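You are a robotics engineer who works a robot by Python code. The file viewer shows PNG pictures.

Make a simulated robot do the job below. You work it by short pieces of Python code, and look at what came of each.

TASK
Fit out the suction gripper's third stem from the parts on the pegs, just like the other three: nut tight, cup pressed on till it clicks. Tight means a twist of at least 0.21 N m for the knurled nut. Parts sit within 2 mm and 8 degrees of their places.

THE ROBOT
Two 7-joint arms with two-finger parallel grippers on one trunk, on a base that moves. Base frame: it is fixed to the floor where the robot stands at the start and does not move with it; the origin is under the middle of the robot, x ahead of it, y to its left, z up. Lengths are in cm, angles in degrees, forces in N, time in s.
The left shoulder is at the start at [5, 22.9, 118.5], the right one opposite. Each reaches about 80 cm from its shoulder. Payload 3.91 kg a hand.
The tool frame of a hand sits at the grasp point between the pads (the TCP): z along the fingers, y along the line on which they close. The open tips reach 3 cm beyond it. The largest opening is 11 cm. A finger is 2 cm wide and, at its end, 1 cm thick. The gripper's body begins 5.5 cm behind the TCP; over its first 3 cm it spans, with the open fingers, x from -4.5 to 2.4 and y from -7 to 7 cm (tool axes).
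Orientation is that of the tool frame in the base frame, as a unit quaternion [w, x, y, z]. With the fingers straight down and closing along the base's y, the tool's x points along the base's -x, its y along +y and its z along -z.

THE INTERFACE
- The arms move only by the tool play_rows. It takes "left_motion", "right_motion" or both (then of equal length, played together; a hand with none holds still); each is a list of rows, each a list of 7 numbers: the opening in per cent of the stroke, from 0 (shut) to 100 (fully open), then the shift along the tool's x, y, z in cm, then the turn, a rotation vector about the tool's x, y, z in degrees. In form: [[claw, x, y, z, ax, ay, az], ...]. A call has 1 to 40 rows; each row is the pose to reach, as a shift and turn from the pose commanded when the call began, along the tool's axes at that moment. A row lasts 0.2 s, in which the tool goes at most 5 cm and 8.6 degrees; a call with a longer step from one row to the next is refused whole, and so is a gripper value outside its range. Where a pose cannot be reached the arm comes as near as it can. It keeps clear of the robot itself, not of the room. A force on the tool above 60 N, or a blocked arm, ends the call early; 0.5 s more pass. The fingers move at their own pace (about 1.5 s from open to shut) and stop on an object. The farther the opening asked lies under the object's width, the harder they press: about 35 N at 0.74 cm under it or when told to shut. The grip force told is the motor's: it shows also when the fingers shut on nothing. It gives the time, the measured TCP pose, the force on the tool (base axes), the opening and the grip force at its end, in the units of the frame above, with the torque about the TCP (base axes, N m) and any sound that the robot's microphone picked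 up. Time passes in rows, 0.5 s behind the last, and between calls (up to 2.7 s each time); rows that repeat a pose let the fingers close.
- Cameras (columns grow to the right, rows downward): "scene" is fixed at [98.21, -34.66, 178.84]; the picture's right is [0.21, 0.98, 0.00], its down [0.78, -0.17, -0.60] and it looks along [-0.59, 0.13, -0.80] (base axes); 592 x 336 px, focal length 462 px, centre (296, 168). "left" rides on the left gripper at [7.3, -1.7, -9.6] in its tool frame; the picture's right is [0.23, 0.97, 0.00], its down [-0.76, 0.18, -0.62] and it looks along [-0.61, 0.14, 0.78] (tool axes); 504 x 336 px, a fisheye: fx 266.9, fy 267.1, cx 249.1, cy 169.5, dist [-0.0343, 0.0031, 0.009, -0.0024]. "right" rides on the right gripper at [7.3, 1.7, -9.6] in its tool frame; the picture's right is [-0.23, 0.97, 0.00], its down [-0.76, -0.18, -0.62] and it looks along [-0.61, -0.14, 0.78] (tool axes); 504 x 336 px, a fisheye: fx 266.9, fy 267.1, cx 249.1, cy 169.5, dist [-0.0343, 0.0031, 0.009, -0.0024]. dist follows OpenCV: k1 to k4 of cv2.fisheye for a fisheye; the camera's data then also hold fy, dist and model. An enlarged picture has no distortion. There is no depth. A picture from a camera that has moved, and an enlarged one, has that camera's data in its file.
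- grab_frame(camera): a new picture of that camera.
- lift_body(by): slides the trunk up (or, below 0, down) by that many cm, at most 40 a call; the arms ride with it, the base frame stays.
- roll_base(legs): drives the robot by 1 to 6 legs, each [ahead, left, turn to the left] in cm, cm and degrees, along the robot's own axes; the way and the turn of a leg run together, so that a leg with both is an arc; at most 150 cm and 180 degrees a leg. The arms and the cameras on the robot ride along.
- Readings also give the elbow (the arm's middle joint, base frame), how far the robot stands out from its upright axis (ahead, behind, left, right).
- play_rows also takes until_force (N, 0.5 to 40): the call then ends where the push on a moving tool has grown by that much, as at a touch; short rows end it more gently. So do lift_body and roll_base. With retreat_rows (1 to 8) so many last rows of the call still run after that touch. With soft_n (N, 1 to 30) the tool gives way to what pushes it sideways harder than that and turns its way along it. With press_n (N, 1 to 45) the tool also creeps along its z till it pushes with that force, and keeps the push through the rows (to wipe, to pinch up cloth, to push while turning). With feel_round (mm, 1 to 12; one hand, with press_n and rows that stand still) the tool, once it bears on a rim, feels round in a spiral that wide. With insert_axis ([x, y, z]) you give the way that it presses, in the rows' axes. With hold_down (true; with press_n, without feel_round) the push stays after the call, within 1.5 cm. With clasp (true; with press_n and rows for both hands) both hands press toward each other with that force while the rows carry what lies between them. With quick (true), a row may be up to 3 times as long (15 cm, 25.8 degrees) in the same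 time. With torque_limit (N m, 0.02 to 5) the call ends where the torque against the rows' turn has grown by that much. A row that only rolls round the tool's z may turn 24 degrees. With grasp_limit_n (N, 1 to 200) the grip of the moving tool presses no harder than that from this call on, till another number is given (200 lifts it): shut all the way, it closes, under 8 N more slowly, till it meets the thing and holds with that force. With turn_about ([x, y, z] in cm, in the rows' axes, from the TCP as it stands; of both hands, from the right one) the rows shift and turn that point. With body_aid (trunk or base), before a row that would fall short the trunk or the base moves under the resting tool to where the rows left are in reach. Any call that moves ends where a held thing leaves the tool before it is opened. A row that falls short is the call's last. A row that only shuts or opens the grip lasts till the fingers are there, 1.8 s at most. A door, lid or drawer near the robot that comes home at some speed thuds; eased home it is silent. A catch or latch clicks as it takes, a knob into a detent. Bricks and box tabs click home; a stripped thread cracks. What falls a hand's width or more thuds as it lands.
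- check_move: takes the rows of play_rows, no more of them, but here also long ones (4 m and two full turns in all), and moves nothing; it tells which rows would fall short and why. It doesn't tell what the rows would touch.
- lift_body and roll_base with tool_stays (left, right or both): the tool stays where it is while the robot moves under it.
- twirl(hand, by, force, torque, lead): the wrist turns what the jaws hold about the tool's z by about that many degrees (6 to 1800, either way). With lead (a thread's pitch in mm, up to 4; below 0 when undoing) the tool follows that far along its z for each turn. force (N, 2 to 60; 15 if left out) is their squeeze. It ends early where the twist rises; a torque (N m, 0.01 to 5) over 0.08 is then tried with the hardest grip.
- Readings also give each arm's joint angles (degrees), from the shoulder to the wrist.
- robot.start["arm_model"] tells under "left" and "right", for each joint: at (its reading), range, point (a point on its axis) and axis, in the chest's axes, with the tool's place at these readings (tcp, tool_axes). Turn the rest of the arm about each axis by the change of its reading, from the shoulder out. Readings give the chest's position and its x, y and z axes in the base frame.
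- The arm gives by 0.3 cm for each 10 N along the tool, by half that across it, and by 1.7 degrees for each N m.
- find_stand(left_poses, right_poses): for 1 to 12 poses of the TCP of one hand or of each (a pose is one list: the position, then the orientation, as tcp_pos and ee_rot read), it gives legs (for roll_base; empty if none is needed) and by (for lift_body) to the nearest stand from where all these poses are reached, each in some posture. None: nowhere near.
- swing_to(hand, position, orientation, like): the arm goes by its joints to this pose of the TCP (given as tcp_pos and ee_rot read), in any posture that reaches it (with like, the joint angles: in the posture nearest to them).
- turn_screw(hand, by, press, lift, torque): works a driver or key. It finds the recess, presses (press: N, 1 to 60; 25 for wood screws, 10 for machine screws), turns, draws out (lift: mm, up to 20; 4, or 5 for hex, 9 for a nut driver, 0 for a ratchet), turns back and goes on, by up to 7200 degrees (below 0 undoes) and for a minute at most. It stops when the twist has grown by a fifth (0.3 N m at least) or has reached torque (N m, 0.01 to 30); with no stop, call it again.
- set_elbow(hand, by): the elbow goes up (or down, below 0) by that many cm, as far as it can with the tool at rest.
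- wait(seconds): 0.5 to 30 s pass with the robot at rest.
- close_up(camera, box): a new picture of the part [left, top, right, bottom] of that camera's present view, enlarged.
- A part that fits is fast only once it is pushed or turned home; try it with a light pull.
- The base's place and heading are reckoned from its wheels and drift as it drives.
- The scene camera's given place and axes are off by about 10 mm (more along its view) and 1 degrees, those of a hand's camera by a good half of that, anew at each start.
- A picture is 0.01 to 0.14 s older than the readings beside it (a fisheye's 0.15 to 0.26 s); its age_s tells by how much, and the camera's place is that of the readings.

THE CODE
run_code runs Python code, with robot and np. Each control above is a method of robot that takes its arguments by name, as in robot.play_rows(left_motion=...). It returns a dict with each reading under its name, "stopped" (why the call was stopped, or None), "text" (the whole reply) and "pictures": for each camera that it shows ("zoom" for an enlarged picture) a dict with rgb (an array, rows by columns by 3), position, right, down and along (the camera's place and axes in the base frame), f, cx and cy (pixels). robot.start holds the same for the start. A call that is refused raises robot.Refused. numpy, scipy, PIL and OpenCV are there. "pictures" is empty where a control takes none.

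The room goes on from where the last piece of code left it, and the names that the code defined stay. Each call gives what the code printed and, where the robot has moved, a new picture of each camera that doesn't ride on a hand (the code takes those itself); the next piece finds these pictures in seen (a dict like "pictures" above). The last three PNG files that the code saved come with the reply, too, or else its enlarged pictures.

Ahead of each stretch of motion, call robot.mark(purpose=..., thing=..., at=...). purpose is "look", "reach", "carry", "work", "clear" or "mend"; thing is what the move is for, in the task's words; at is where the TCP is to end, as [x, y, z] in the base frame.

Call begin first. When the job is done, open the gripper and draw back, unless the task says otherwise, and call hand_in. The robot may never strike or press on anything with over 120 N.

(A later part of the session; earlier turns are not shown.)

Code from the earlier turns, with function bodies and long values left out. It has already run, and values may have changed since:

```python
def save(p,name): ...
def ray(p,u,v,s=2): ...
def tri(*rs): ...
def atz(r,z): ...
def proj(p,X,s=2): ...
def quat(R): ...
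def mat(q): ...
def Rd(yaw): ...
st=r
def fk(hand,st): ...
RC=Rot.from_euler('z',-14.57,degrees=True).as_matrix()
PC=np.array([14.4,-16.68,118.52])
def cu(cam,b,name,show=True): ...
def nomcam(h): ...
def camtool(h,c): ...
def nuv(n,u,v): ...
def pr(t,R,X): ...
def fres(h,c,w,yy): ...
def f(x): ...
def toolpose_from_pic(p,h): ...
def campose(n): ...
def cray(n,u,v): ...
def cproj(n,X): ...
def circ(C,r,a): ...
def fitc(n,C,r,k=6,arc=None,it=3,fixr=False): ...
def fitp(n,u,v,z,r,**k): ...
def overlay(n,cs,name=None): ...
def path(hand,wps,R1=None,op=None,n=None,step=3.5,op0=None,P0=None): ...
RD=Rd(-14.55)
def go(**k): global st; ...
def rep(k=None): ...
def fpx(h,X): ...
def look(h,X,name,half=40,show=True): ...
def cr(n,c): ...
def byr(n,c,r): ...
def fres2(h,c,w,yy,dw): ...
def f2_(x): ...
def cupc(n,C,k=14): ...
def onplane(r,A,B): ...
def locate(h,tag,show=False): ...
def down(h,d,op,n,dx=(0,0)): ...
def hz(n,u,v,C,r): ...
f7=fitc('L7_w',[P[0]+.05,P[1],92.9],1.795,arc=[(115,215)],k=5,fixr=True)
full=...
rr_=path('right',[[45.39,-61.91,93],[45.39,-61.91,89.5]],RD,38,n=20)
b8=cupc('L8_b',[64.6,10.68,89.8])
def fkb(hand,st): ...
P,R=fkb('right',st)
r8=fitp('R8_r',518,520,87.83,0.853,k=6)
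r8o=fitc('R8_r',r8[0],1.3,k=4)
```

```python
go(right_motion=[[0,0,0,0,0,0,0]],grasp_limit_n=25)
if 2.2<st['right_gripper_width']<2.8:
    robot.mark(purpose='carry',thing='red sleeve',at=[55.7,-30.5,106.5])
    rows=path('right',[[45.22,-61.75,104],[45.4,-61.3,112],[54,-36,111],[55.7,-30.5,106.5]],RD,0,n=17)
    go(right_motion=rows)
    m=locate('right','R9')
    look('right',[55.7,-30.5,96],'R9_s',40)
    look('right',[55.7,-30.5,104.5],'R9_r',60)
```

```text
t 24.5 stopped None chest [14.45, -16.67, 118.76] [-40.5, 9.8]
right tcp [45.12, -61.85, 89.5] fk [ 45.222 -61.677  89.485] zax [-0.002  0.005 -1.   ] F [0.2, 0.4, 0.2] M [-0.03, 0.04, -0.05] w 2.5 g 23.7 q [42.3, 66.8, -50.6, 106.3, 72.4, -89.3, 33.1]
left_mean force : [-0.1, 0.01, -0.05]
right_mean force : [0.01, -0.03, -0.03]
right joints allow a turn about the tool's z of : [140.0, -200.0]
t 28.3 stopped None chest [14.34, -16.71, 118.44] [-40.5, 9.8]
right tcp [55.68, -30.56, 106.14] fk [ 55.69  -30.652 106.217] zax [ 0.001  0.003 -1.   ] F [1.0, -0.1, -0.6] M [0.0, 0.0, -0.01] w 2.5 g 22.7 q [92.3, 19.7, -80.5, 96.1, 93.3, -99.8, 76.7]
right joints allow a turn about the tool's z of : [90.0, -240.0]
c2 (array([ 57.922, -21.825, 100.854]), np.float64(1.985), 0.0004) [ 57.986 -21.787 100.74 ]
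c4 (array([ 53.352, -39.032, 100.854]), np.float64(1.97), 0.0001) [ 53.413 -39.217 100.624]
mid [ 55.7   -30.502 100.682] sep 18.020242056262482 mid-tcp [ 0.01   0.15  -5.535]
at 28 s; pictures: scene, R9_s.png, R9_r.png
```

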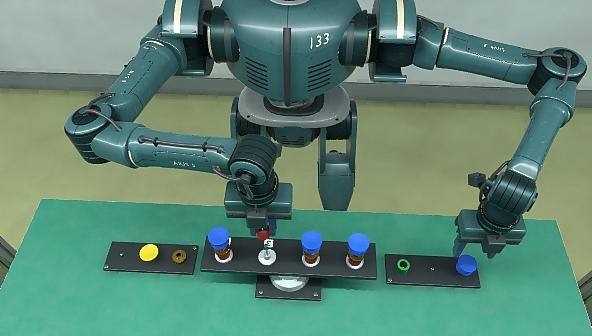

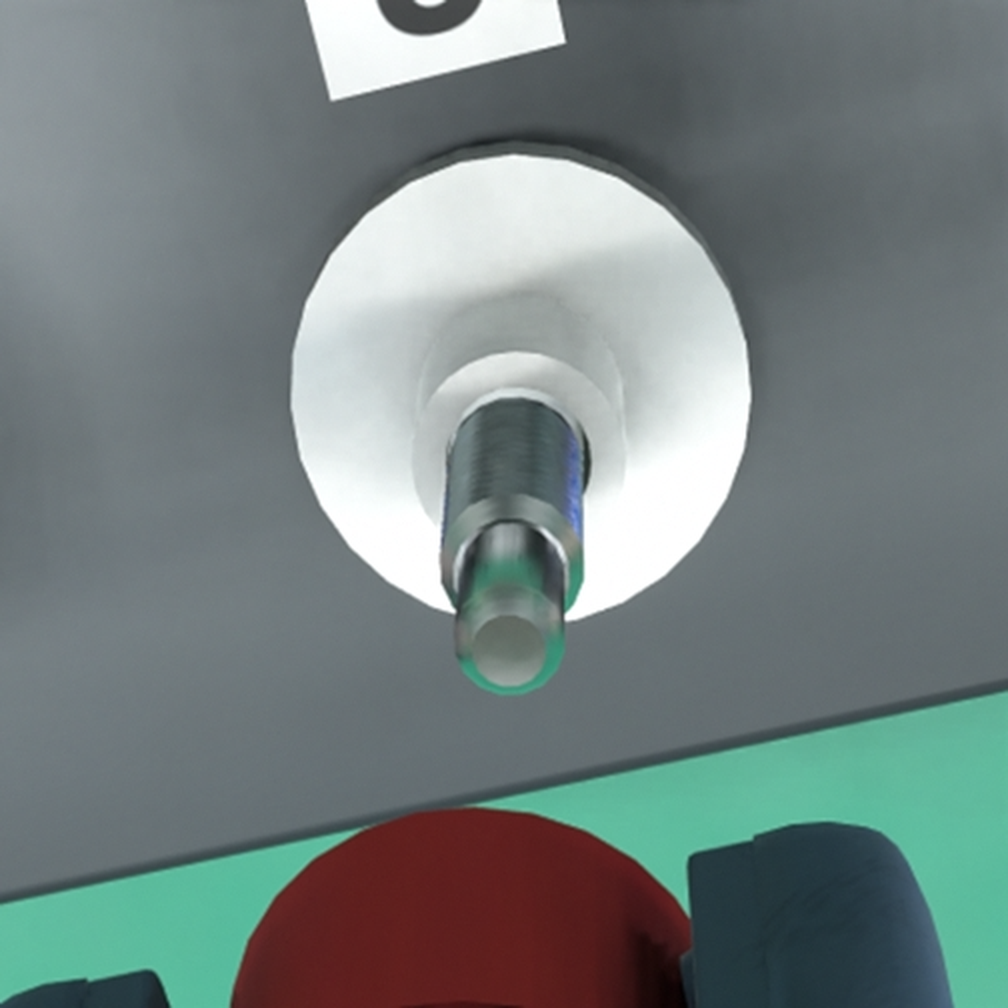

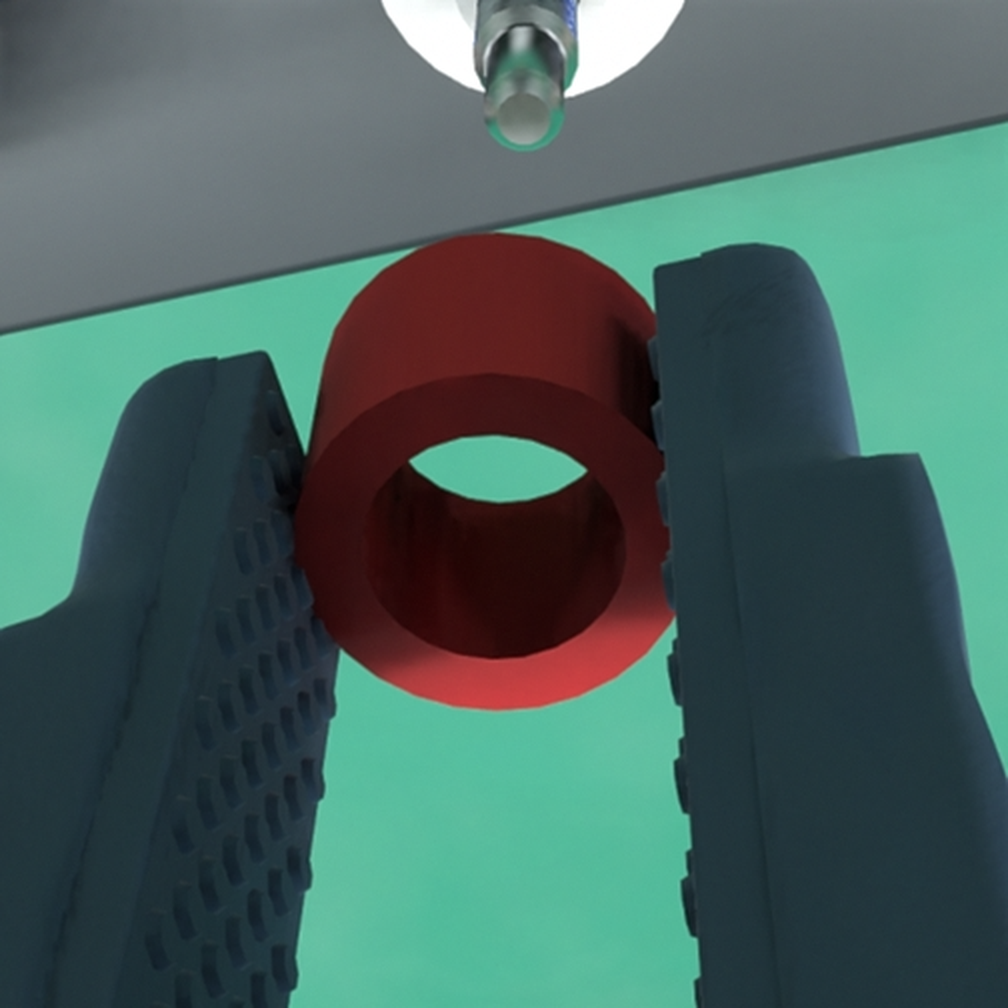

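```python
P,R=fkb('right',st)
f9=fitp('R9_s',521,390,92.75,1.795,k=6,arc=[(0,320)]); FL=byr('R9_s',f9,1.797); print(f9,FL,FL-P)
r9=fitp('R9_r',495,546,P[2]-1.75,0.857,k=6); off=byr('R9_r',r9,0.858)-P; print(r9,off)
rb=fitc('R9_r',P+off-[0,0,2],1.298,k=5,arc=[(110,200)],fixr=True); print(rb[0]-P)
tgt=FL-(rb[0]-P); print('tgt',tgt)
robot.mark(purpose='carry',thing='red sleeve',at=[float(x) for x in tgt])
rows=path('right',[[tgt[0],tgt[1],104],[tgt[0],tgt[1],103],[tgt[0],tgt[1],tgt[2]+1.8]],None,0,n=8)
go(right_motion=rows)
look('right',[55.7,-30.5,94.5],'R10_r',65)
```

```text
(array([ 55.741, -30.453,  92.75 ]), np.float64(1.799), 0.0036) [ 55.734 -30.449  92.776] [  0.045   0.203 -13.441]
(array([ 55.857, -30.7  , 104.467]), np.float64(0.862), 0.0029) [ 0.137 -0.03  -1.696]
[ 0.151 -0.031 -3.696]
tgt [ 55.583 -30.418  96.472]
t 30.2 stopped None chest [14.36, -16.73, 118.64] [-40.5, 9.8]
right tcp [55.58, -30.46, 98.55] fk [ 55.649 -30.33   98.531] zax [ 0.001  0.004 -1.   ] F [-0.2, 0.6, -0.4] M [0.0, 0.03, -0.03] w 2.5 g 23.5 q [85.6, 20.1, -86.6, 97.4, 86.2, -92.2, 76.8]
right joints allow a turn about the tool's z of : [90.0, -250.0]
at 30 s; pictures: scene, R10_r.png
```

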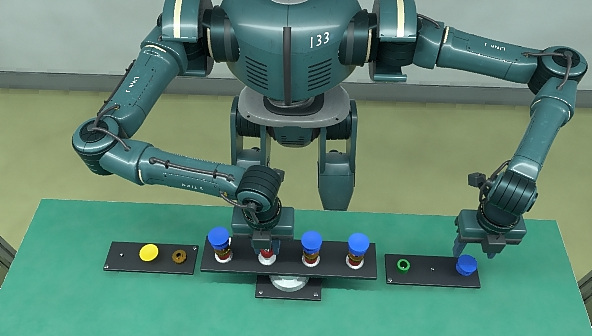

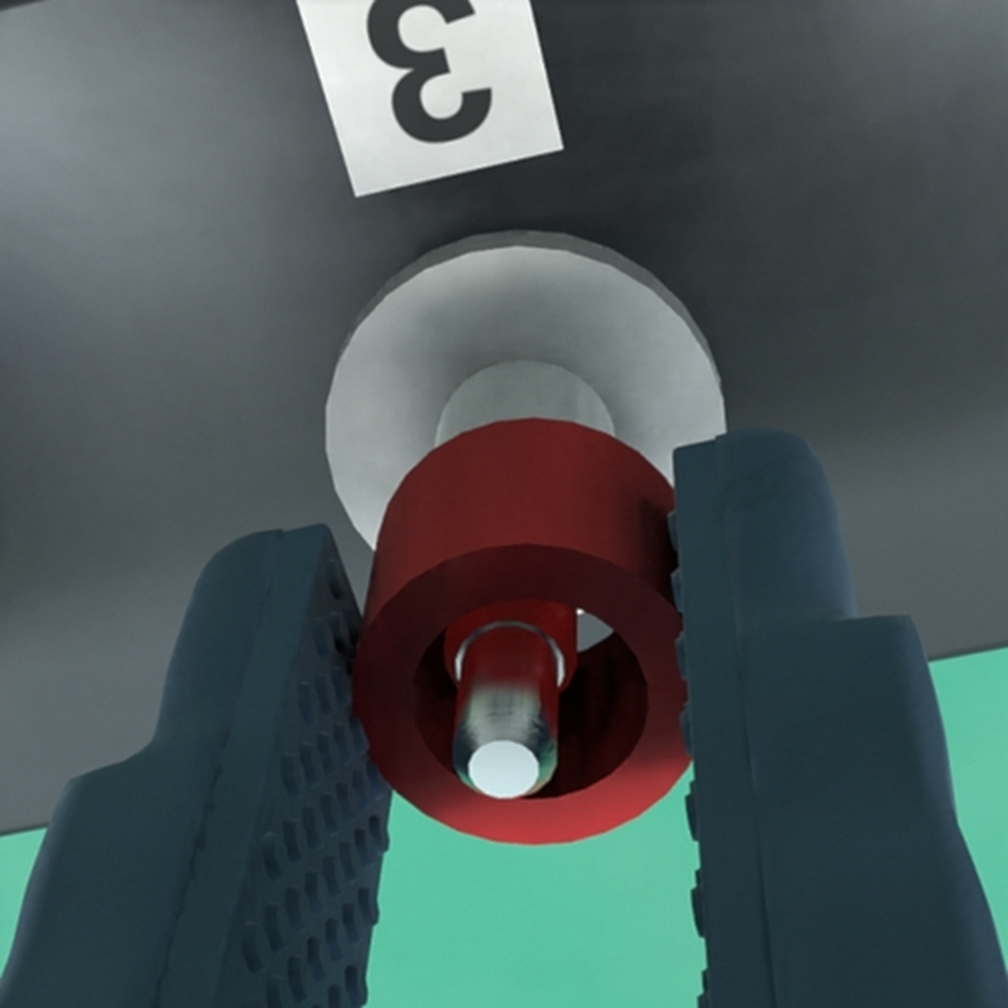

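```python
P,R=fkb('right',st)
f10=fitc('R10_r',FL,1.797,k=8,arc=[(70,280)]); FL2=byr('R10_r',f10,1.797); print(f10,FL2-P)
r10=fitp('R10_r',531,700,P[2]-1.7,0.858,k=4,fixr=True); print(r10[0]-P)
rb=fitc('R10_r',P+off-[0,0,2],1.298,k=5,arc=[(110,200)],fixr=True); print(rb[0]-P)
print('corr',FL2-rb[0])
s10=fitp('R10_r',502,769,FL2[2]+5.02,0.24,k=3);print(s10[0]-P)
```

```text
(array([ 55.659, -30.427,  92.776]), np.float64(1.783), 0.004) [ 0.06  -0.128 -5.878]
[ 0.145 -0.031 -1.7  ]
[ 0.152 -0.029 -3.696]
corr [-0.092 -0.099 -2.181]
[ 0.064 -0.177 -0.858]
at 30 s; pictures: none, as the robot has not moved
```

```python
go(right_motion=down('right',[0.2,0.45,0.7,0.95,1.25,1.55,1.8,2.0,2.15,2.25,2.35],0,0,dx=(-0.09,-0.10)),until_force=5)
look('right',[55.7,-30.5,94.5],'R11_r',65)
P,R=fkb('right',st)
f11=fitc('R11_r',FL2,1.797,k=8,arc=[(100,220)],fixr=True); print(f11,f11[0]-P)
```

```text
t 32.8 stopped stopped in row 10 (right hand): the force on the tool changed by as much as was asked; the commanded pose now lies on the row's line, as far along as the tool got chest [14.36, -16.72, 118.63] [-40.6, 9.7]
right tcp [55.57, -30.53, 96.66] fk [ 55.632 -30.49   96.572] zax [ 0.003  0.004 -1.   ] F [0.5, 0.2, -0.5] M [0.02, 0.05, 0.01] w 2.5 g 23.2 q [83.7, 20.4, -87.8, 97.4, 84.1, -90.5, 76.7]
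right joints allow a turn about the tool's z of : [90.0, -250.0]
stopped in row 10 (right hand) : the force on the tool changed by as much as was asked; the commanded pose now lies on the row's line, as far along as the tool got
(array([ 55.753, -30.494,  92.654]), 1.797, 0.0036) [ 0.122 -0.004 -3.918]
at 33 s; pictures: scene, R11_r.png
```

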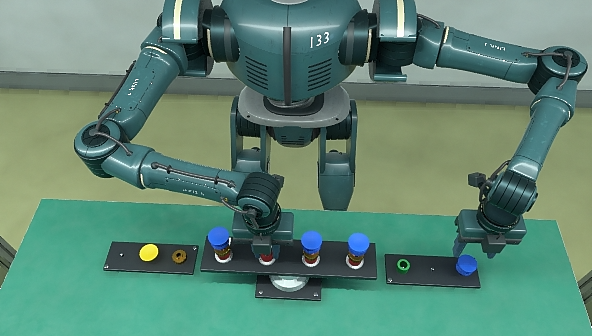

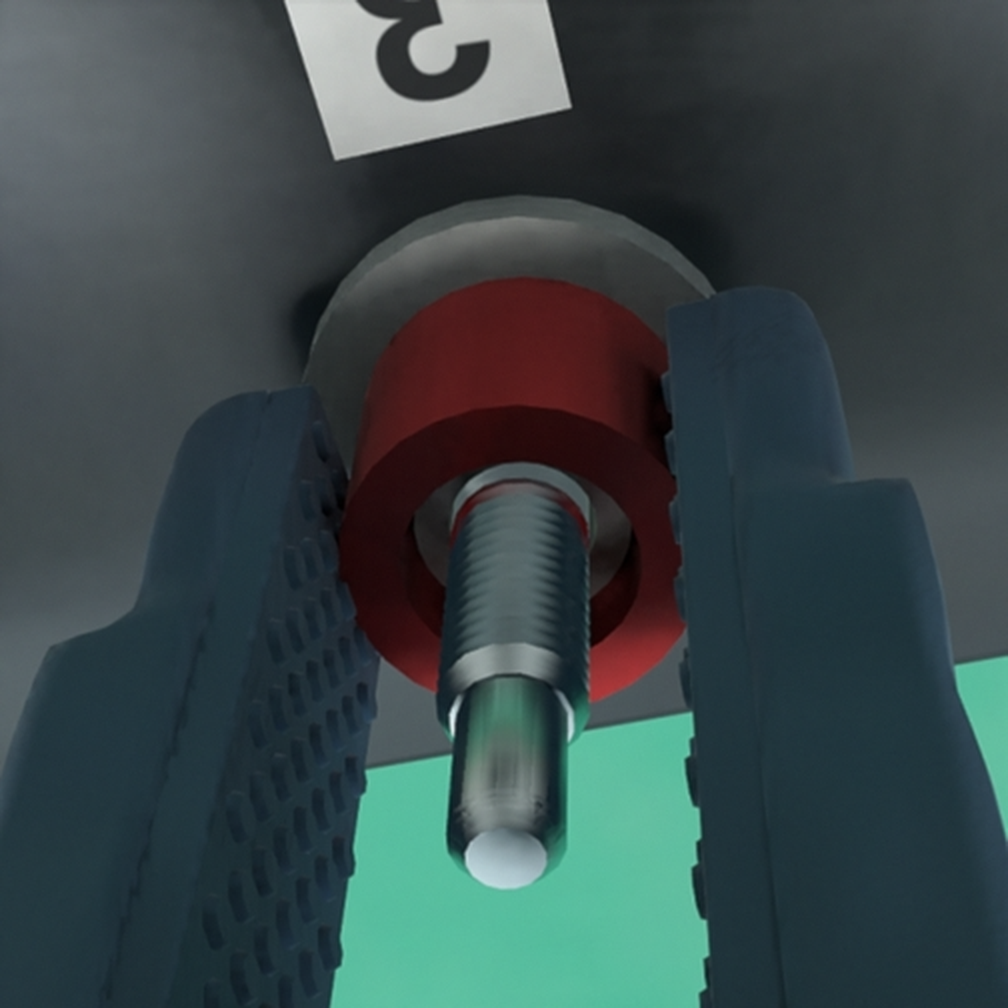

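```python
n2=fitp('R2_n',485,610,87.35,0.5,k=4); print(n2)
n5=fitp('L5_c4',317,171,87.35,0.5,k=4); print(n5, tri(cr('R2_n',n2),cr('L5_c4',n5)))
NUT=tri(cr('R2_n',n2),cr('L5_c4',n5))[0]
robot.mark(purpose='clear',thing='red sleeve',at=[55.6,-30.5,96.6])
go(right_motion=[[42,0,0,0,0,0,0]])
P,R=fkb('right',st)
robot.mark(purpose='reach',thing='knurled nut',at=[float(NUT[0]),float(NUT[1]),94.0])
rows=path('right',[[P[0],P[1],110],[P[0],P[1],112],[NUT[0]+1,NUT[1]+3,113],[NUT[0],NUT[1],108],[NUT[0],NUT[1],94]],RD,42,n=16)
for rw in rows: print((P+R@np.array(rw[1:4])).round(1),end=' ')
assert abs(NUT[0]-48.4)<0.6 and abs(NUT[1]+49.5)<0.6
go(right_motion=rows)
look('right',[NUT[0],NUT[1],86.8],'R12_n',45)
```

```text
(array([ 48.797, -49.257,  87.35 ]), np.float64(0.531), 0.0002)
(array([ 48.653, -49.441,  87.35 ]), np.float64(0.524), 0.0002) (array([ 48.68, -49.34,  87.53]), [0.02, 0.02])
t 33.3 stopped None chest [14.36, -16.73, 118.64] [-40.6, 9.7]
right tcp [55.57, -30.53, 96.66] fk [ 55.589 -30.46   96.588] zax [ 0.003  0.004 -1.   ] F [-0.3, -0.1, 0.0] M [0.02, 0.01, -0.01] w 4.57 g 0.1 q [83.7, 20.4, -87.8, 97.5, 84.1, -90.5, 76.7]
left_mean force : [-0.05, -0.03, 0.09]
right_mean force : [0.2, -0.33, 0.05]
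right joints allow a turn about the tool's z of : [90.0, -250.0]
[ 55.6 -30.5  97.1] [ 55.6 -30.5  98.4] [ 55.6 -30.5 100.4] [ 55.5 -30.7 103.1] [ 55.2 -31.4 106.1] [ 54.5 -33.4 108.9] [ 53.3 -36.7 110.2] [ 52.  -40.3 110.2] [ 50.7 -43.7 108.9] [ 49.7 -46.5 106.5] [ 49.1 -48.1 103.5] [ 48.8 -48.9 100.5] [ 48.7 -49.2  97.8] [ 48.7 -49.3  95.8] [ 48.7 -49.3  94.5] [ 48.7 -49.3  94. ] t 36.8 stopped None chest [14.36, -16.73, 118.63] [-40.6, 9.7]
right tcp [48.56, -49.55, 93.92] fk [ 48.603 -49.488  93.969] zax [ 0.004 -0.001 -1.   ] F [-0.3, -0.5, -0.1] M [0.0, 0.01, 0.03] w 4.57 g 0.0 q [79.0, 55.9, -87.3, 113.7, 81.6, -86.5, 58.0]
right joints allow a turn about the tool's z of : [110.0, -230.0]
at 37 s; pictures: scene, R12_n.png
```

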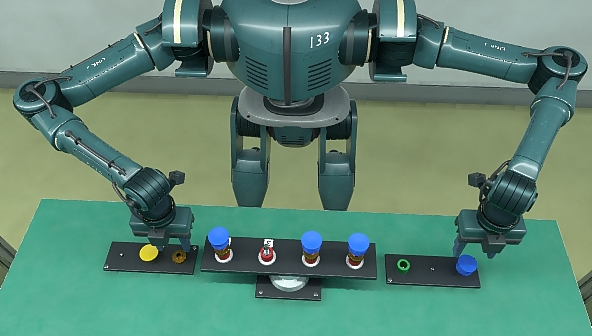

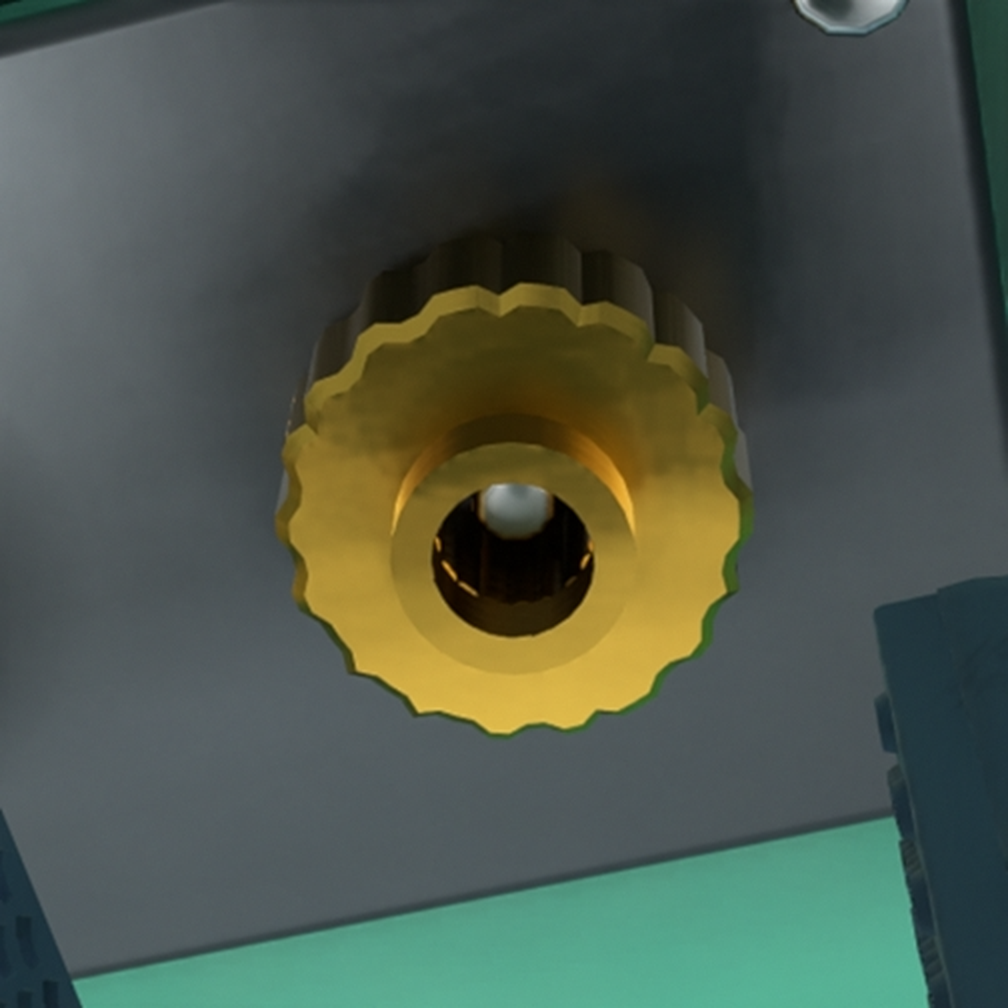

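```python
P,R=fkb('right',st)
n12=fitp('R12_n',513,559,87.4,0.53,k=4); n12o=fitc('R12_n',n12[0],0.8,k=4); print(n12,n12o,byr('R12_n',n12o,0.798),tri(cr('R2_n',n2),cr('R12_n',n12)))
C=n12[0]
for nm,u,v,rr in [('collar base',516,413,0.8),('knurl top',530,283,1.6),('knurl bottom',535,230,1.6)]: print(nm,hz('R12_n',u,v,C,rr))
overlay('R12_n',[n12,n12o,(C-[0,0,0.5],1.6),(C-[0,0,1.6],1.6)])
print(cproj('R12_n',[46.8,-46,85.9]))
look('right',[46.8,-46,85.9],'R12_rv',30)
```

```text
(array([ 48.591, -49.256,  87.4  ]), np.float64(0.524), 0.0003) (array([ 48.591, -49.256,  87.4  ]), np.float64(0.791), 0.0031) [ 48.647 -49.289  87.256] (array([ 48.68, -49.28,  87.4 ]), [0.08, 0.08])
collar base [ 47.893 -48.865  86.924]
knurl top [ 47.231 -48.41   86.841]
knurl bottom [ 47.244 -48.387  85.82 ]
[842.601 -14.926]
at 37 s; pictures: R12_n_o.png, R12_rv.png
```

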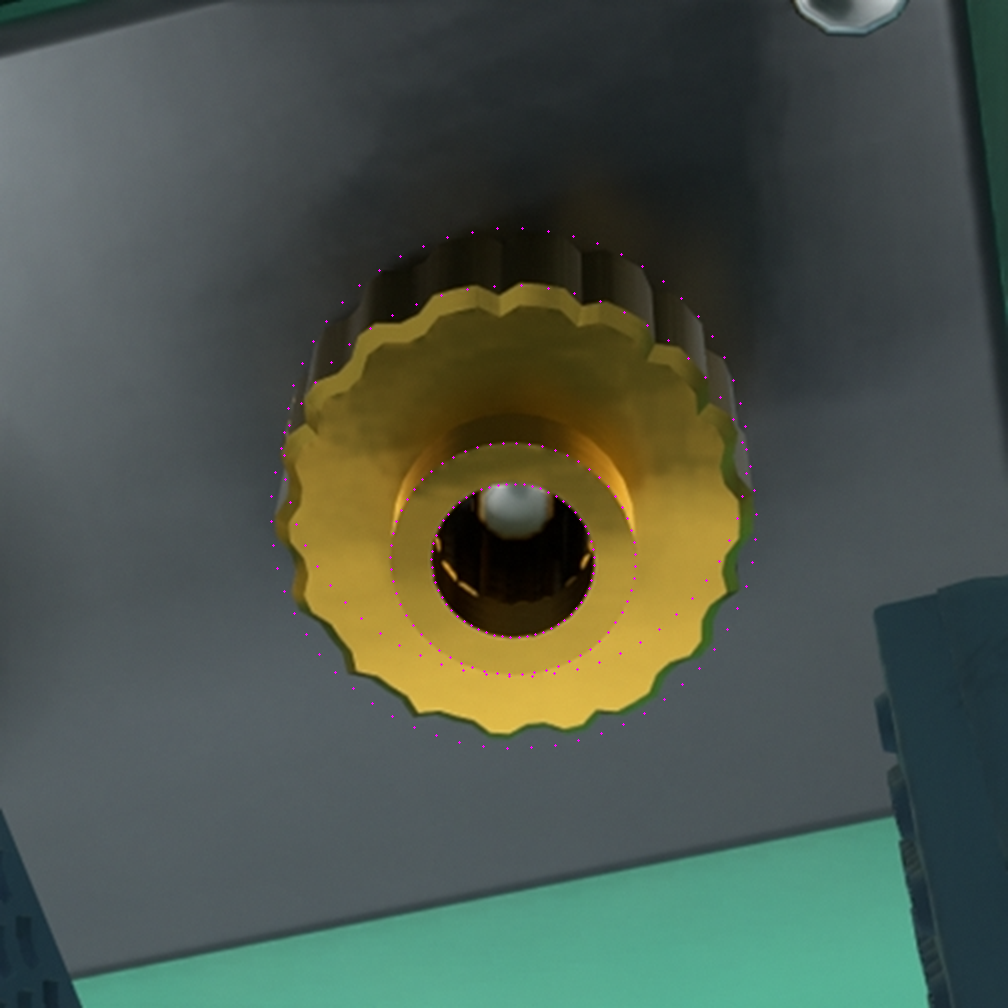

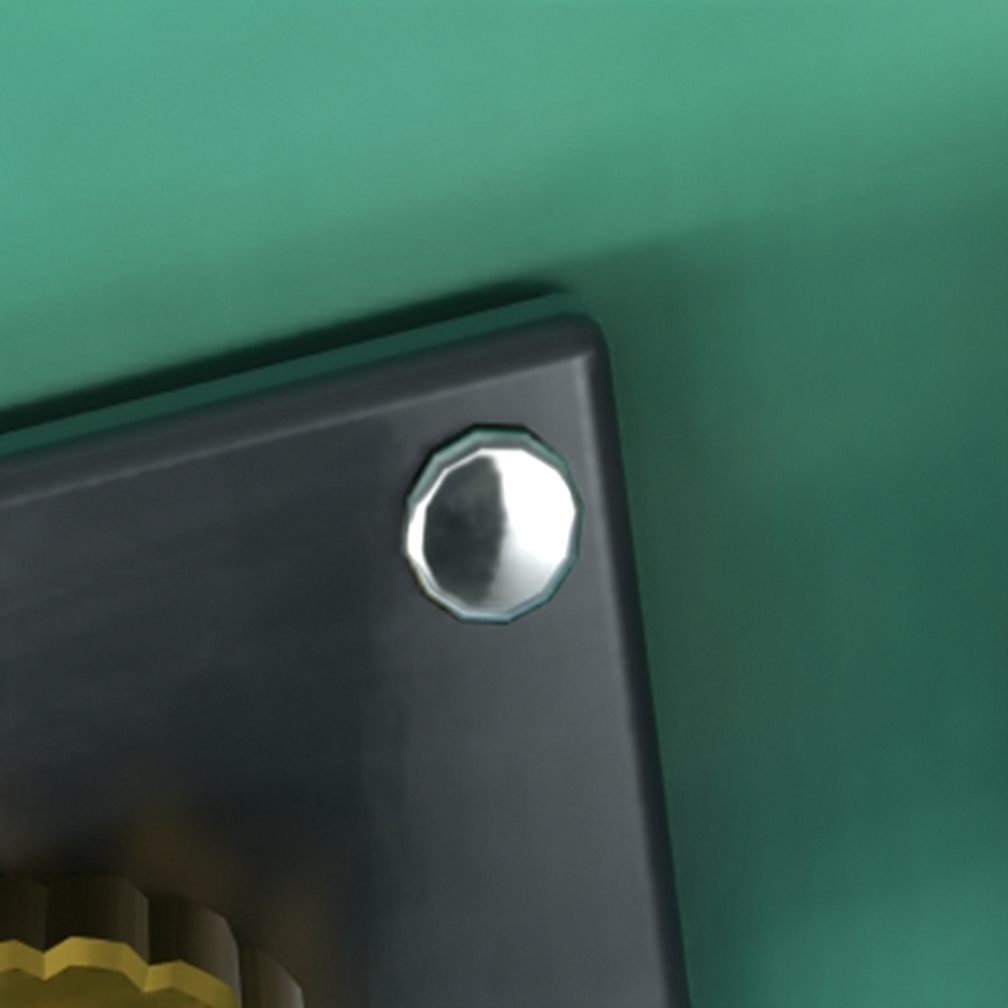

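```python
robot.mark(purpose='reach',thing='knurled nut',at=[48.63,-49.28,88.95])
go(right_motion=path('right',[[48.63,-49.28,92],[48.63,-49.28,88.95]],RD,42,n=6),until_force=5)
look('right',[48.63,-49.28,86.8],'R13_n',55)
P,R=fkb('right',st)
n13=fitc('R13_n',[48.63,-49.28,87.3],0.527,k=12); n13=fitc('R13_n',n13[0],0.527,k=3); print(n13,n13[0]-P,byr('R13_n',n13,0.528)-P); overlay('R13_n',[n13],'R13_n')
```

```text
t 39.3 stopped None chest [14.36, -16.73, 118.63] [-40.6, 9.7]
right tcp [48.44, -49.39, 88.85] fk [ 48.619 -49.301  88.857] zax [ 0.003 -0.001 -1.   ] F [-0.1, 0.1, -1.0] M [0.0, 0.0, 0.0] w 4.57 g 0.0 q [73.3, 54.4, -89.7, 111.1, 75.9, -81.1, 57.9]
right joints allow a turn about the tool's z of : [110.0, -230.0]
(array([ 48.682, -49.351,  87.3  ]), np.float64(0.529), 0.0001) [ 0.063 -0.05  -1.557] [ 0.051 -0.042 -1.535]
at 39 s; pictures: scene, R13_n.png
```

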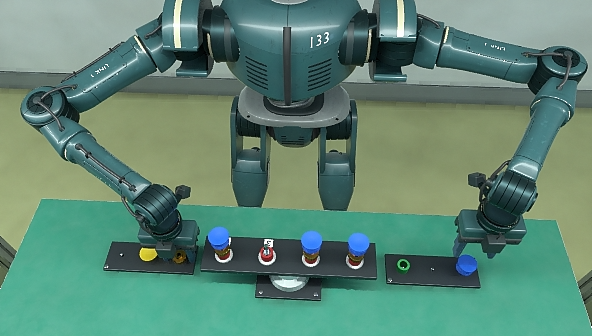

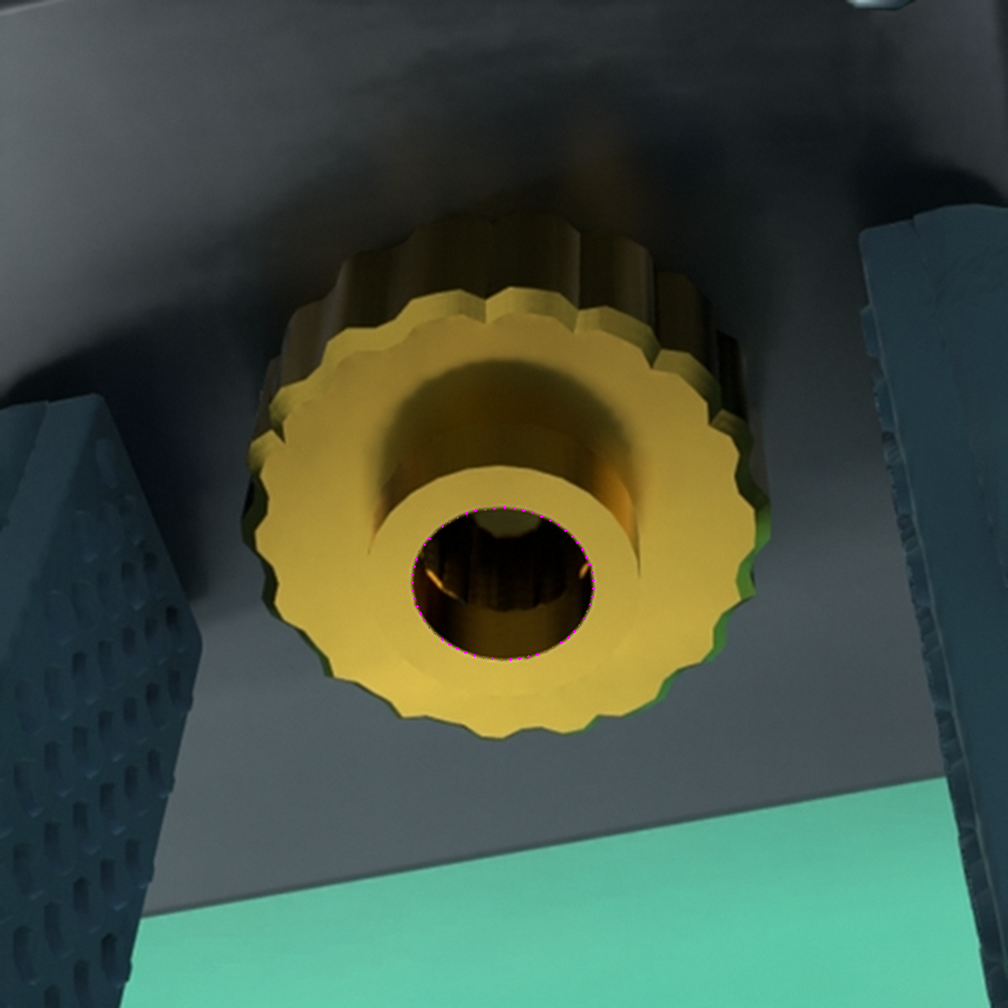

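```python
go(right_motion=[[0,0,0,0,0,0,0]],grasp_limit_n=25)
if 2.8<st['right_gripper_width']<3.4:
    P,R=fkb('right',st)
    robot.mark(purpose='carry',thing='knurled nut',at=[55.68,-30.5,106.5])
    rows=path('right',[[P[0],P[1],106],[P[0],P[1],112],[P[0]+1,P[1]+2,113],[55.3,-31.5,111],[55.68,-30.5,106.8]],RD,0,n=16)
    go(right_motion=rows)
    m=locate('right','R14')
    look('right',[55.7,-30.5,96],'R14_s',40)
    look('right',[55.7,-30.5,104.8],'R14_n',60)
```

```text
t 40.7 stopped None chest [14.36, -16.72, 118.63] [-40.6, 9.7]
right tcp [48.45, -49.38, 88.85] fk [ 48.615 -49.224  88.821] zax [-0.006 -0.003 -1.   ] F [-0.7, 0.5, 0.6] M [-0.01, 0.01, 0.02] w 3.17 g 20.6 q [73.3, 54.0, -89.7, 110.8, 76.1, -81.6, 57.9]
left_mean force : [0.08, 0.14, 0.01]
right_mean force : [0.02, 0.21, 0.09]
right joints allow a turn about the tool's z of : [110.0, -230.0]
t 44.2 stopped None chest [14.37, -16.73, 118.64] [-40.6, 9.7]
right tcp [55.69, -30.59, 107.1] fk [ 55.663 -30.447 107.031] zax [ 0.004  0.002 -1.   ] F [0.3, -0.3, -1.4] M [0.01, 0.0, 0.0] w 3.17 g 21.1 q [96.9, 19.8, -85.0, 95.9, 97.1, -96.4, 76.9]
right joints allow a turn about the tool's z of : [130.0, -250.0]
c2 (array([ 57.807, -21.645, 100.854]), np.float64(1.967), 0.0044) [ 57.95  -21.561 100.587]
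c4 (array([ 53.295, -38.706, 100.854]), np.float64(1.95), 0.0002) [ 53.397 -39.016 100.446]
mid [ 55.673 -30.289 100.516] sep 18.039590912164208 mid-tcp [ 0.01   0.158 -6.515]
at 44 s; pictures: scene, R14_s.png, R14_n.png
```

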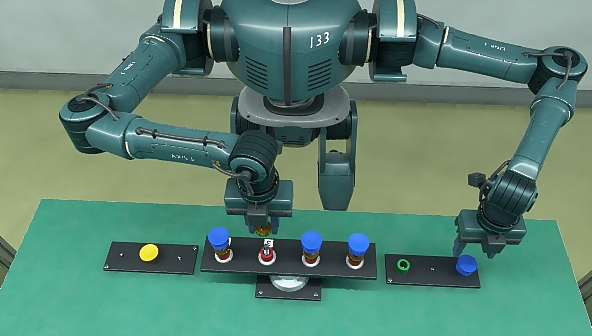

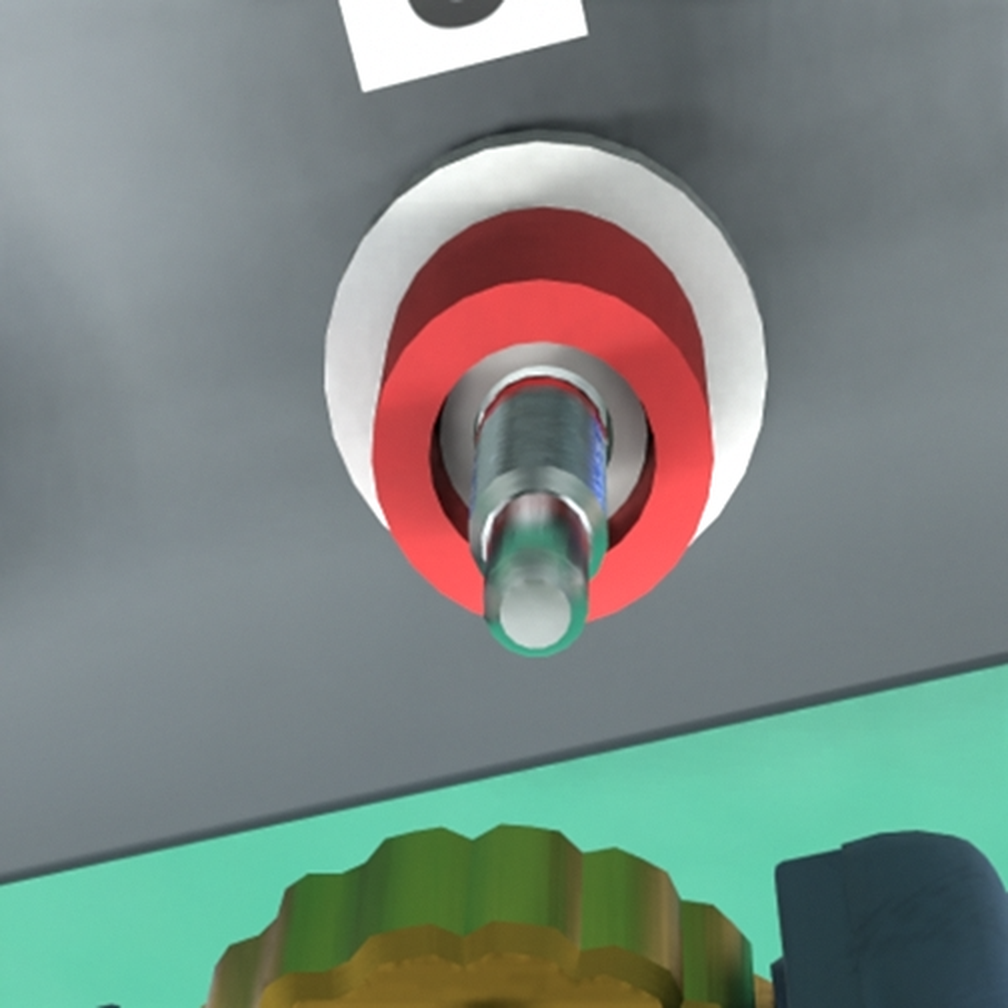

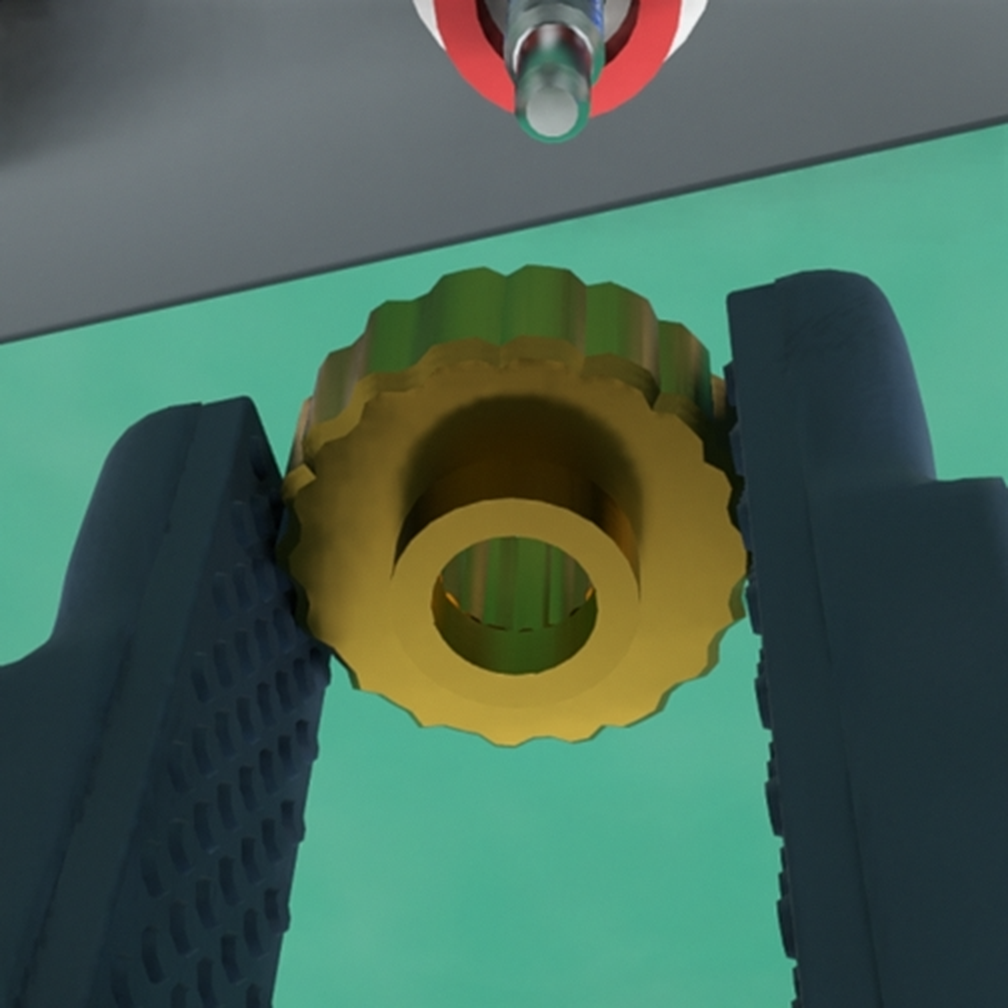

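```python
P,R=fkb('right',st)
n14=fitp('R14_n',514,605,P[2]-1.55,0.528,k=5); noff=byr('R14_n',n14,0.528)-P; print(n14,noff,R.T@noff)
s14=fitp('R14_s',535,614,m[2]-2.9,0.24,k=3); print(s14)
r14=fitp('R14_s',543,452,m[2]-5.93,1.298,k=5,arc=[(10,300)]); print(r14,byr('R14_s',r14,1.298))
tgt=np.array([m[0],m[1],m[2]-2.9])-noff+[0,0,1.6+0.3]; print(tgt)
robot.mark(purpose='carry',thing='knurled nut',at=[float(tgt[0]),float(tgt[1]),float(tgt[2]-1.8)])
go(right_motion=path('right',[[tgt[0],tgt[1],104],tgt],RD,0,n=6))
m=locate('right','R15')
look('right',[55.7,-30.5,97.5],'R15_n',65)
```

```text
(array([ 55.842, -30.544, 105.481]), np.float64(0.538), 0.0032) [ 0.057 -0.024 -1.34 ] [-0.057 -0.012  1.34 ]
(array([ 55.681, -30.271,  97.616]), np.float64(0.241), 0.0002)
(array([ 55.668, -30.231,  94.586]), np.float64(1.298), 0.0034) [ 55.668 -30.231  94.586]
[ 55.616 -30.265 100.856]
t 45.8 stopped None chest [14.37, -16.73, 118.6] [-40.6, 9.7]
right tcp [55.63, -30.33, 100.59] fk [ 55.736 -30.335 100.622] zax [ 0.004  0.002 -1.   ] F [0.2, 0.1, -0.2] M [0.01, 0.03, -0.02] w 3.17 g 21.1 q [91.7, 20.1, -90.1, 97.3, 91.5, -90.1, 77.4]
right joints allow a turn about the tool's z of : [90.0, -240.0]
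c2 (array([ 57.835, -21.917, 100.854]), np.float64(1.953), 0.0048) [ 58.038 -21.807 100.625]
c4 (array([ 53.314, -38.796, 100.854]), np.float64(1.928), 0.0047) [ 53.46  -39.256 100.498]
mid [ 55.749 -30.531 100.562] sep 18.040262612068158 mid-tcp [ 0.013 -0.196 -0.061]
at 46 s; pictures: scene, R15_n.png
```

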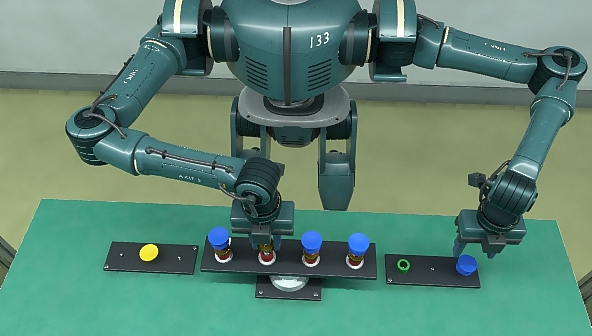

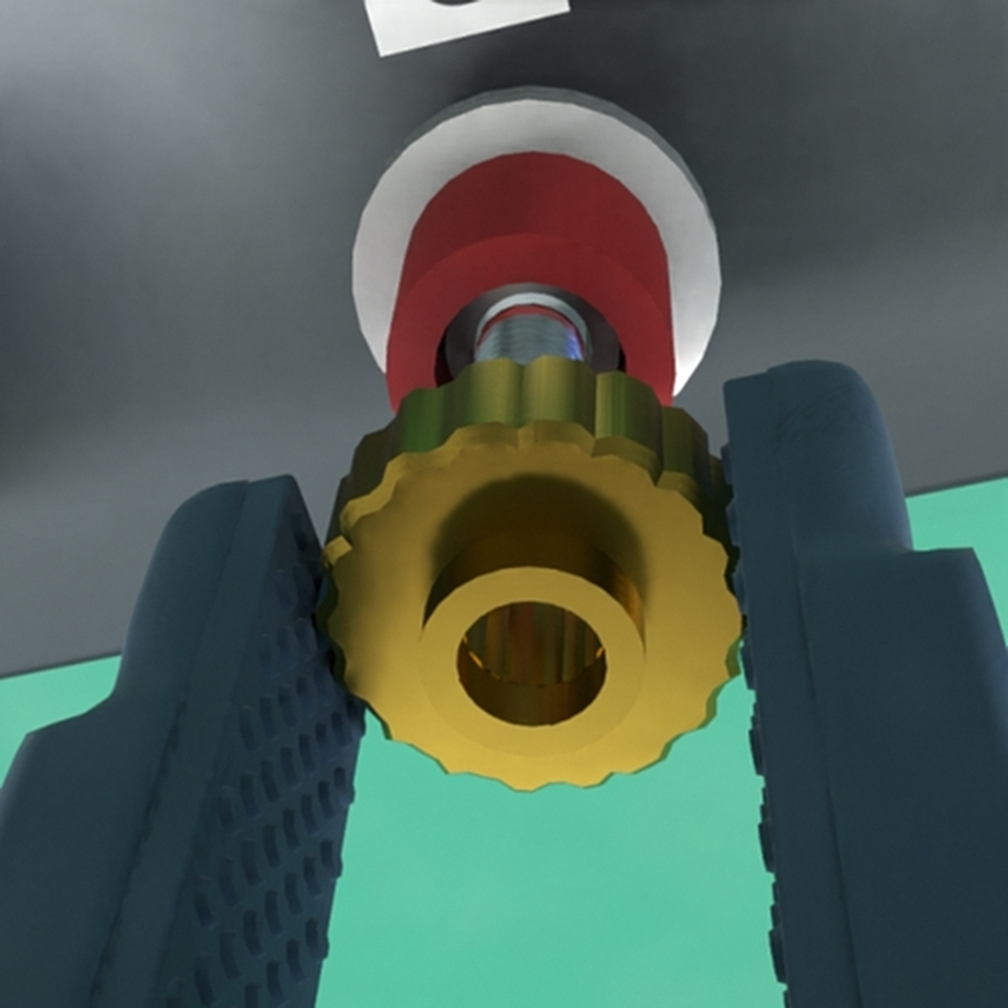

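```python
P,R=fkb('right',st)
f15=fitc('R15_n',m-[0,0,7.93],1.797,k=8,arc=[(60,280)]); print(f15,byr('R15_n',f15,1.797)-P)
go(right_motion=down('right',[0.05,0.25,0.5,0.75,1.0,1.2,1.35,1.5,1.65,1.8,1.95],0,0,dx=(-0.05,-0.15)),until_force=4)
m=locate('right','R16')
look('right',[55.7,-30.5,96.8],'R16_n',55)
```

```text
(array([ 55.766, -30.475,  92.632]), np.float64(1.797), 0.0045) [ 0.03  -0.14  -7.991]
t 48.0 stopped stopped in row 8 (right hand): the force on the tool changed by as much as was asked; the commanded pose now lies on the row's line, as far along as the tool got chest [14.36, -16.73, 118.6] [-40.6, 9.7]
right tcp [55.49, -30.38, 99.66] fk [ 55.52  -30.513  99.737] zax [ 0.006  0.001 -1.   ] F [-0.6, -1.2, 0.1] M [-0.01, -0.03, -0.01] w 3.17 g 20.6 q [90.8, 20.6, -90.6, 98.1, 90.4, -89.4, 77.7]
right joints allow a turn about the tool's z of : [90.0, -250.0]
stopped in row 8 (right hand) : the force on the tool changed by as much as was asked; the commanded pose now lies on the row's line, as far along as the tool got
c2 (array([ 58.074, -21.872, 100.854]), np.float64(2.0), 0.0042) [ 58.074 -21.872 100.854]
c4 (array([ 53.441, -39.154, 100.854]), np.float64(1.977), 0.0049) [ 53.491 -39.299 100.754]
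mid [ 55.782 -30.586 100.804] sep 18.01973773424982 mid-tcp [ 0.262 -0.073  1.067]
at 48 s; pictures: scene, R16_n.png
```

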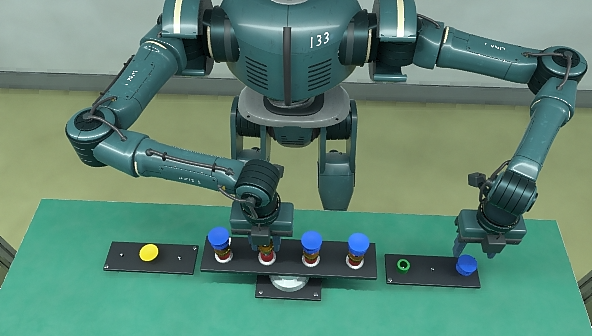

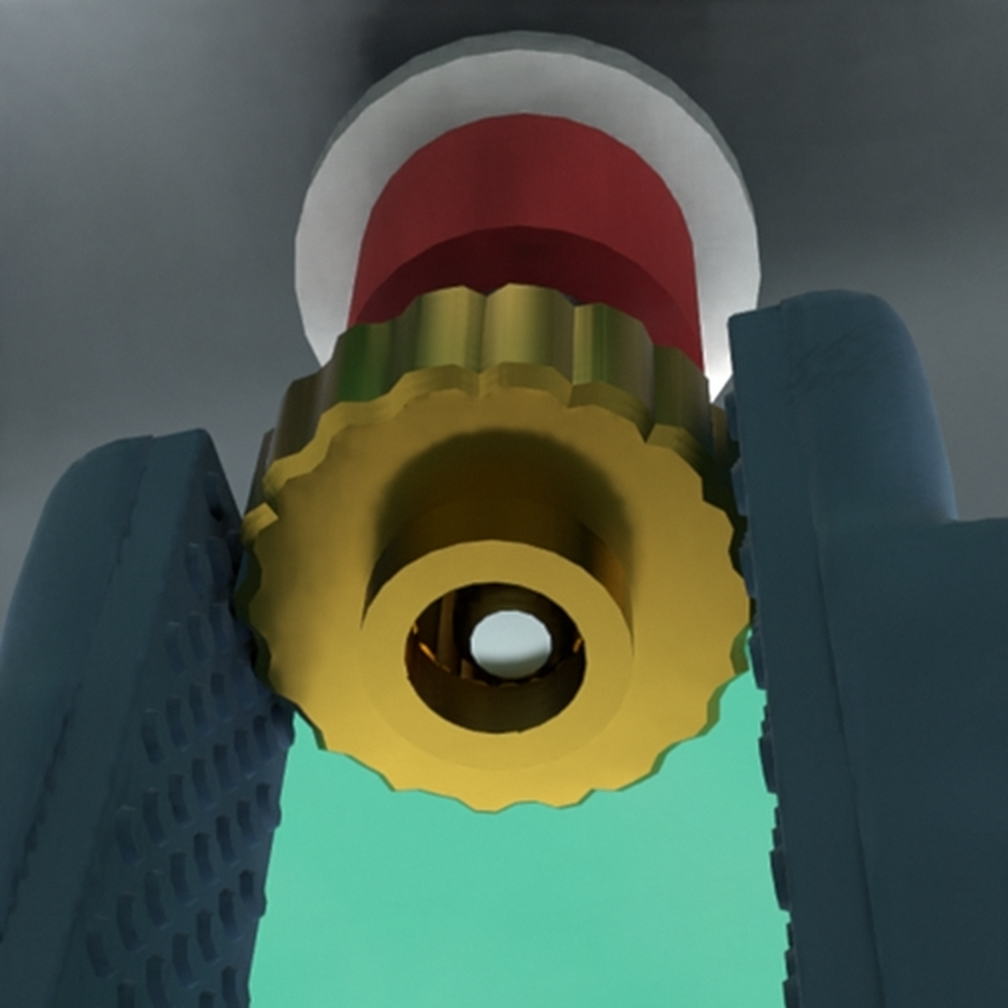

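```python
robot.mark(purpose='work',thing='knurled nut',at=[55.68,-30.53,99.35])
go(right_motion=down('right',[0.0,0.05,0.1,0.15,0.15,0.15,0.15],0,0,dx=(0.16,-0.02)),press_n=4)
print(st['text'][-400:])
m=locate('right','R17')
look('right',[55.7,-30.5,96.8],'R17_n',55)
```

```text
t 49.6 stopped None chest [14.35, -16.71, 118.61] [-40.6, 9.7]
right tcp [55.53, -30.6, 98.64] fk [ 55.658 -30.517  98.488] zax [ 0.002  0.001 -1.   ] F [0.4, 0.6, 1.8] M [0.01, 0.04, 0.03] w 3.17 g 21.0 q [89.5, 20.4, -91.3, 97.5, 89.3, -88.5, 77.3]
left_mean force : [0.14, -0.12, -0.3]
right_mean force : [0.12, 0.08, -0.49]
right joints allow a turn about the tool's z of : [90.0, -240.0]
[89.5, 20.4, -91.3, 97.5, 89.3, -88.5, 77.3]
right_elbow: [39.96, -56.55, 118.58]
right joints allow a turn about the tool's z of: [90.0, -240.0]
trunk travel left (down, up): [-40.6, 9.7]
robot x, y, heading: [14.65, -16.75, -14.5]
stands out: [47.9, 29.5, 58.6, 37.2]
chest position: [14.35, -16.71, 118.61]
chest axes: [[0.9676, -0.2525, 0.0002], [0.2525, 0.9676, -0.0002], [-0.0001, 0.0002, 1.0]]
c2 (array([ 57.832, -21.93 , 100.854]), np.float64(1.957), 0.0048) [ 58.019 -21.825 100.692]
c4 (array([ 53.305, -38.84 , 100.854]), np.float64(1.932), 0.0069) [ 53.445 -39.269 100.594]
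mid [ 55.732 -30.547 100.643] sep 18.03313371047281 mid-tcp [ 0.074 -0.03   2.155]
at 50 s; pictures: scene, R17_n.png
```

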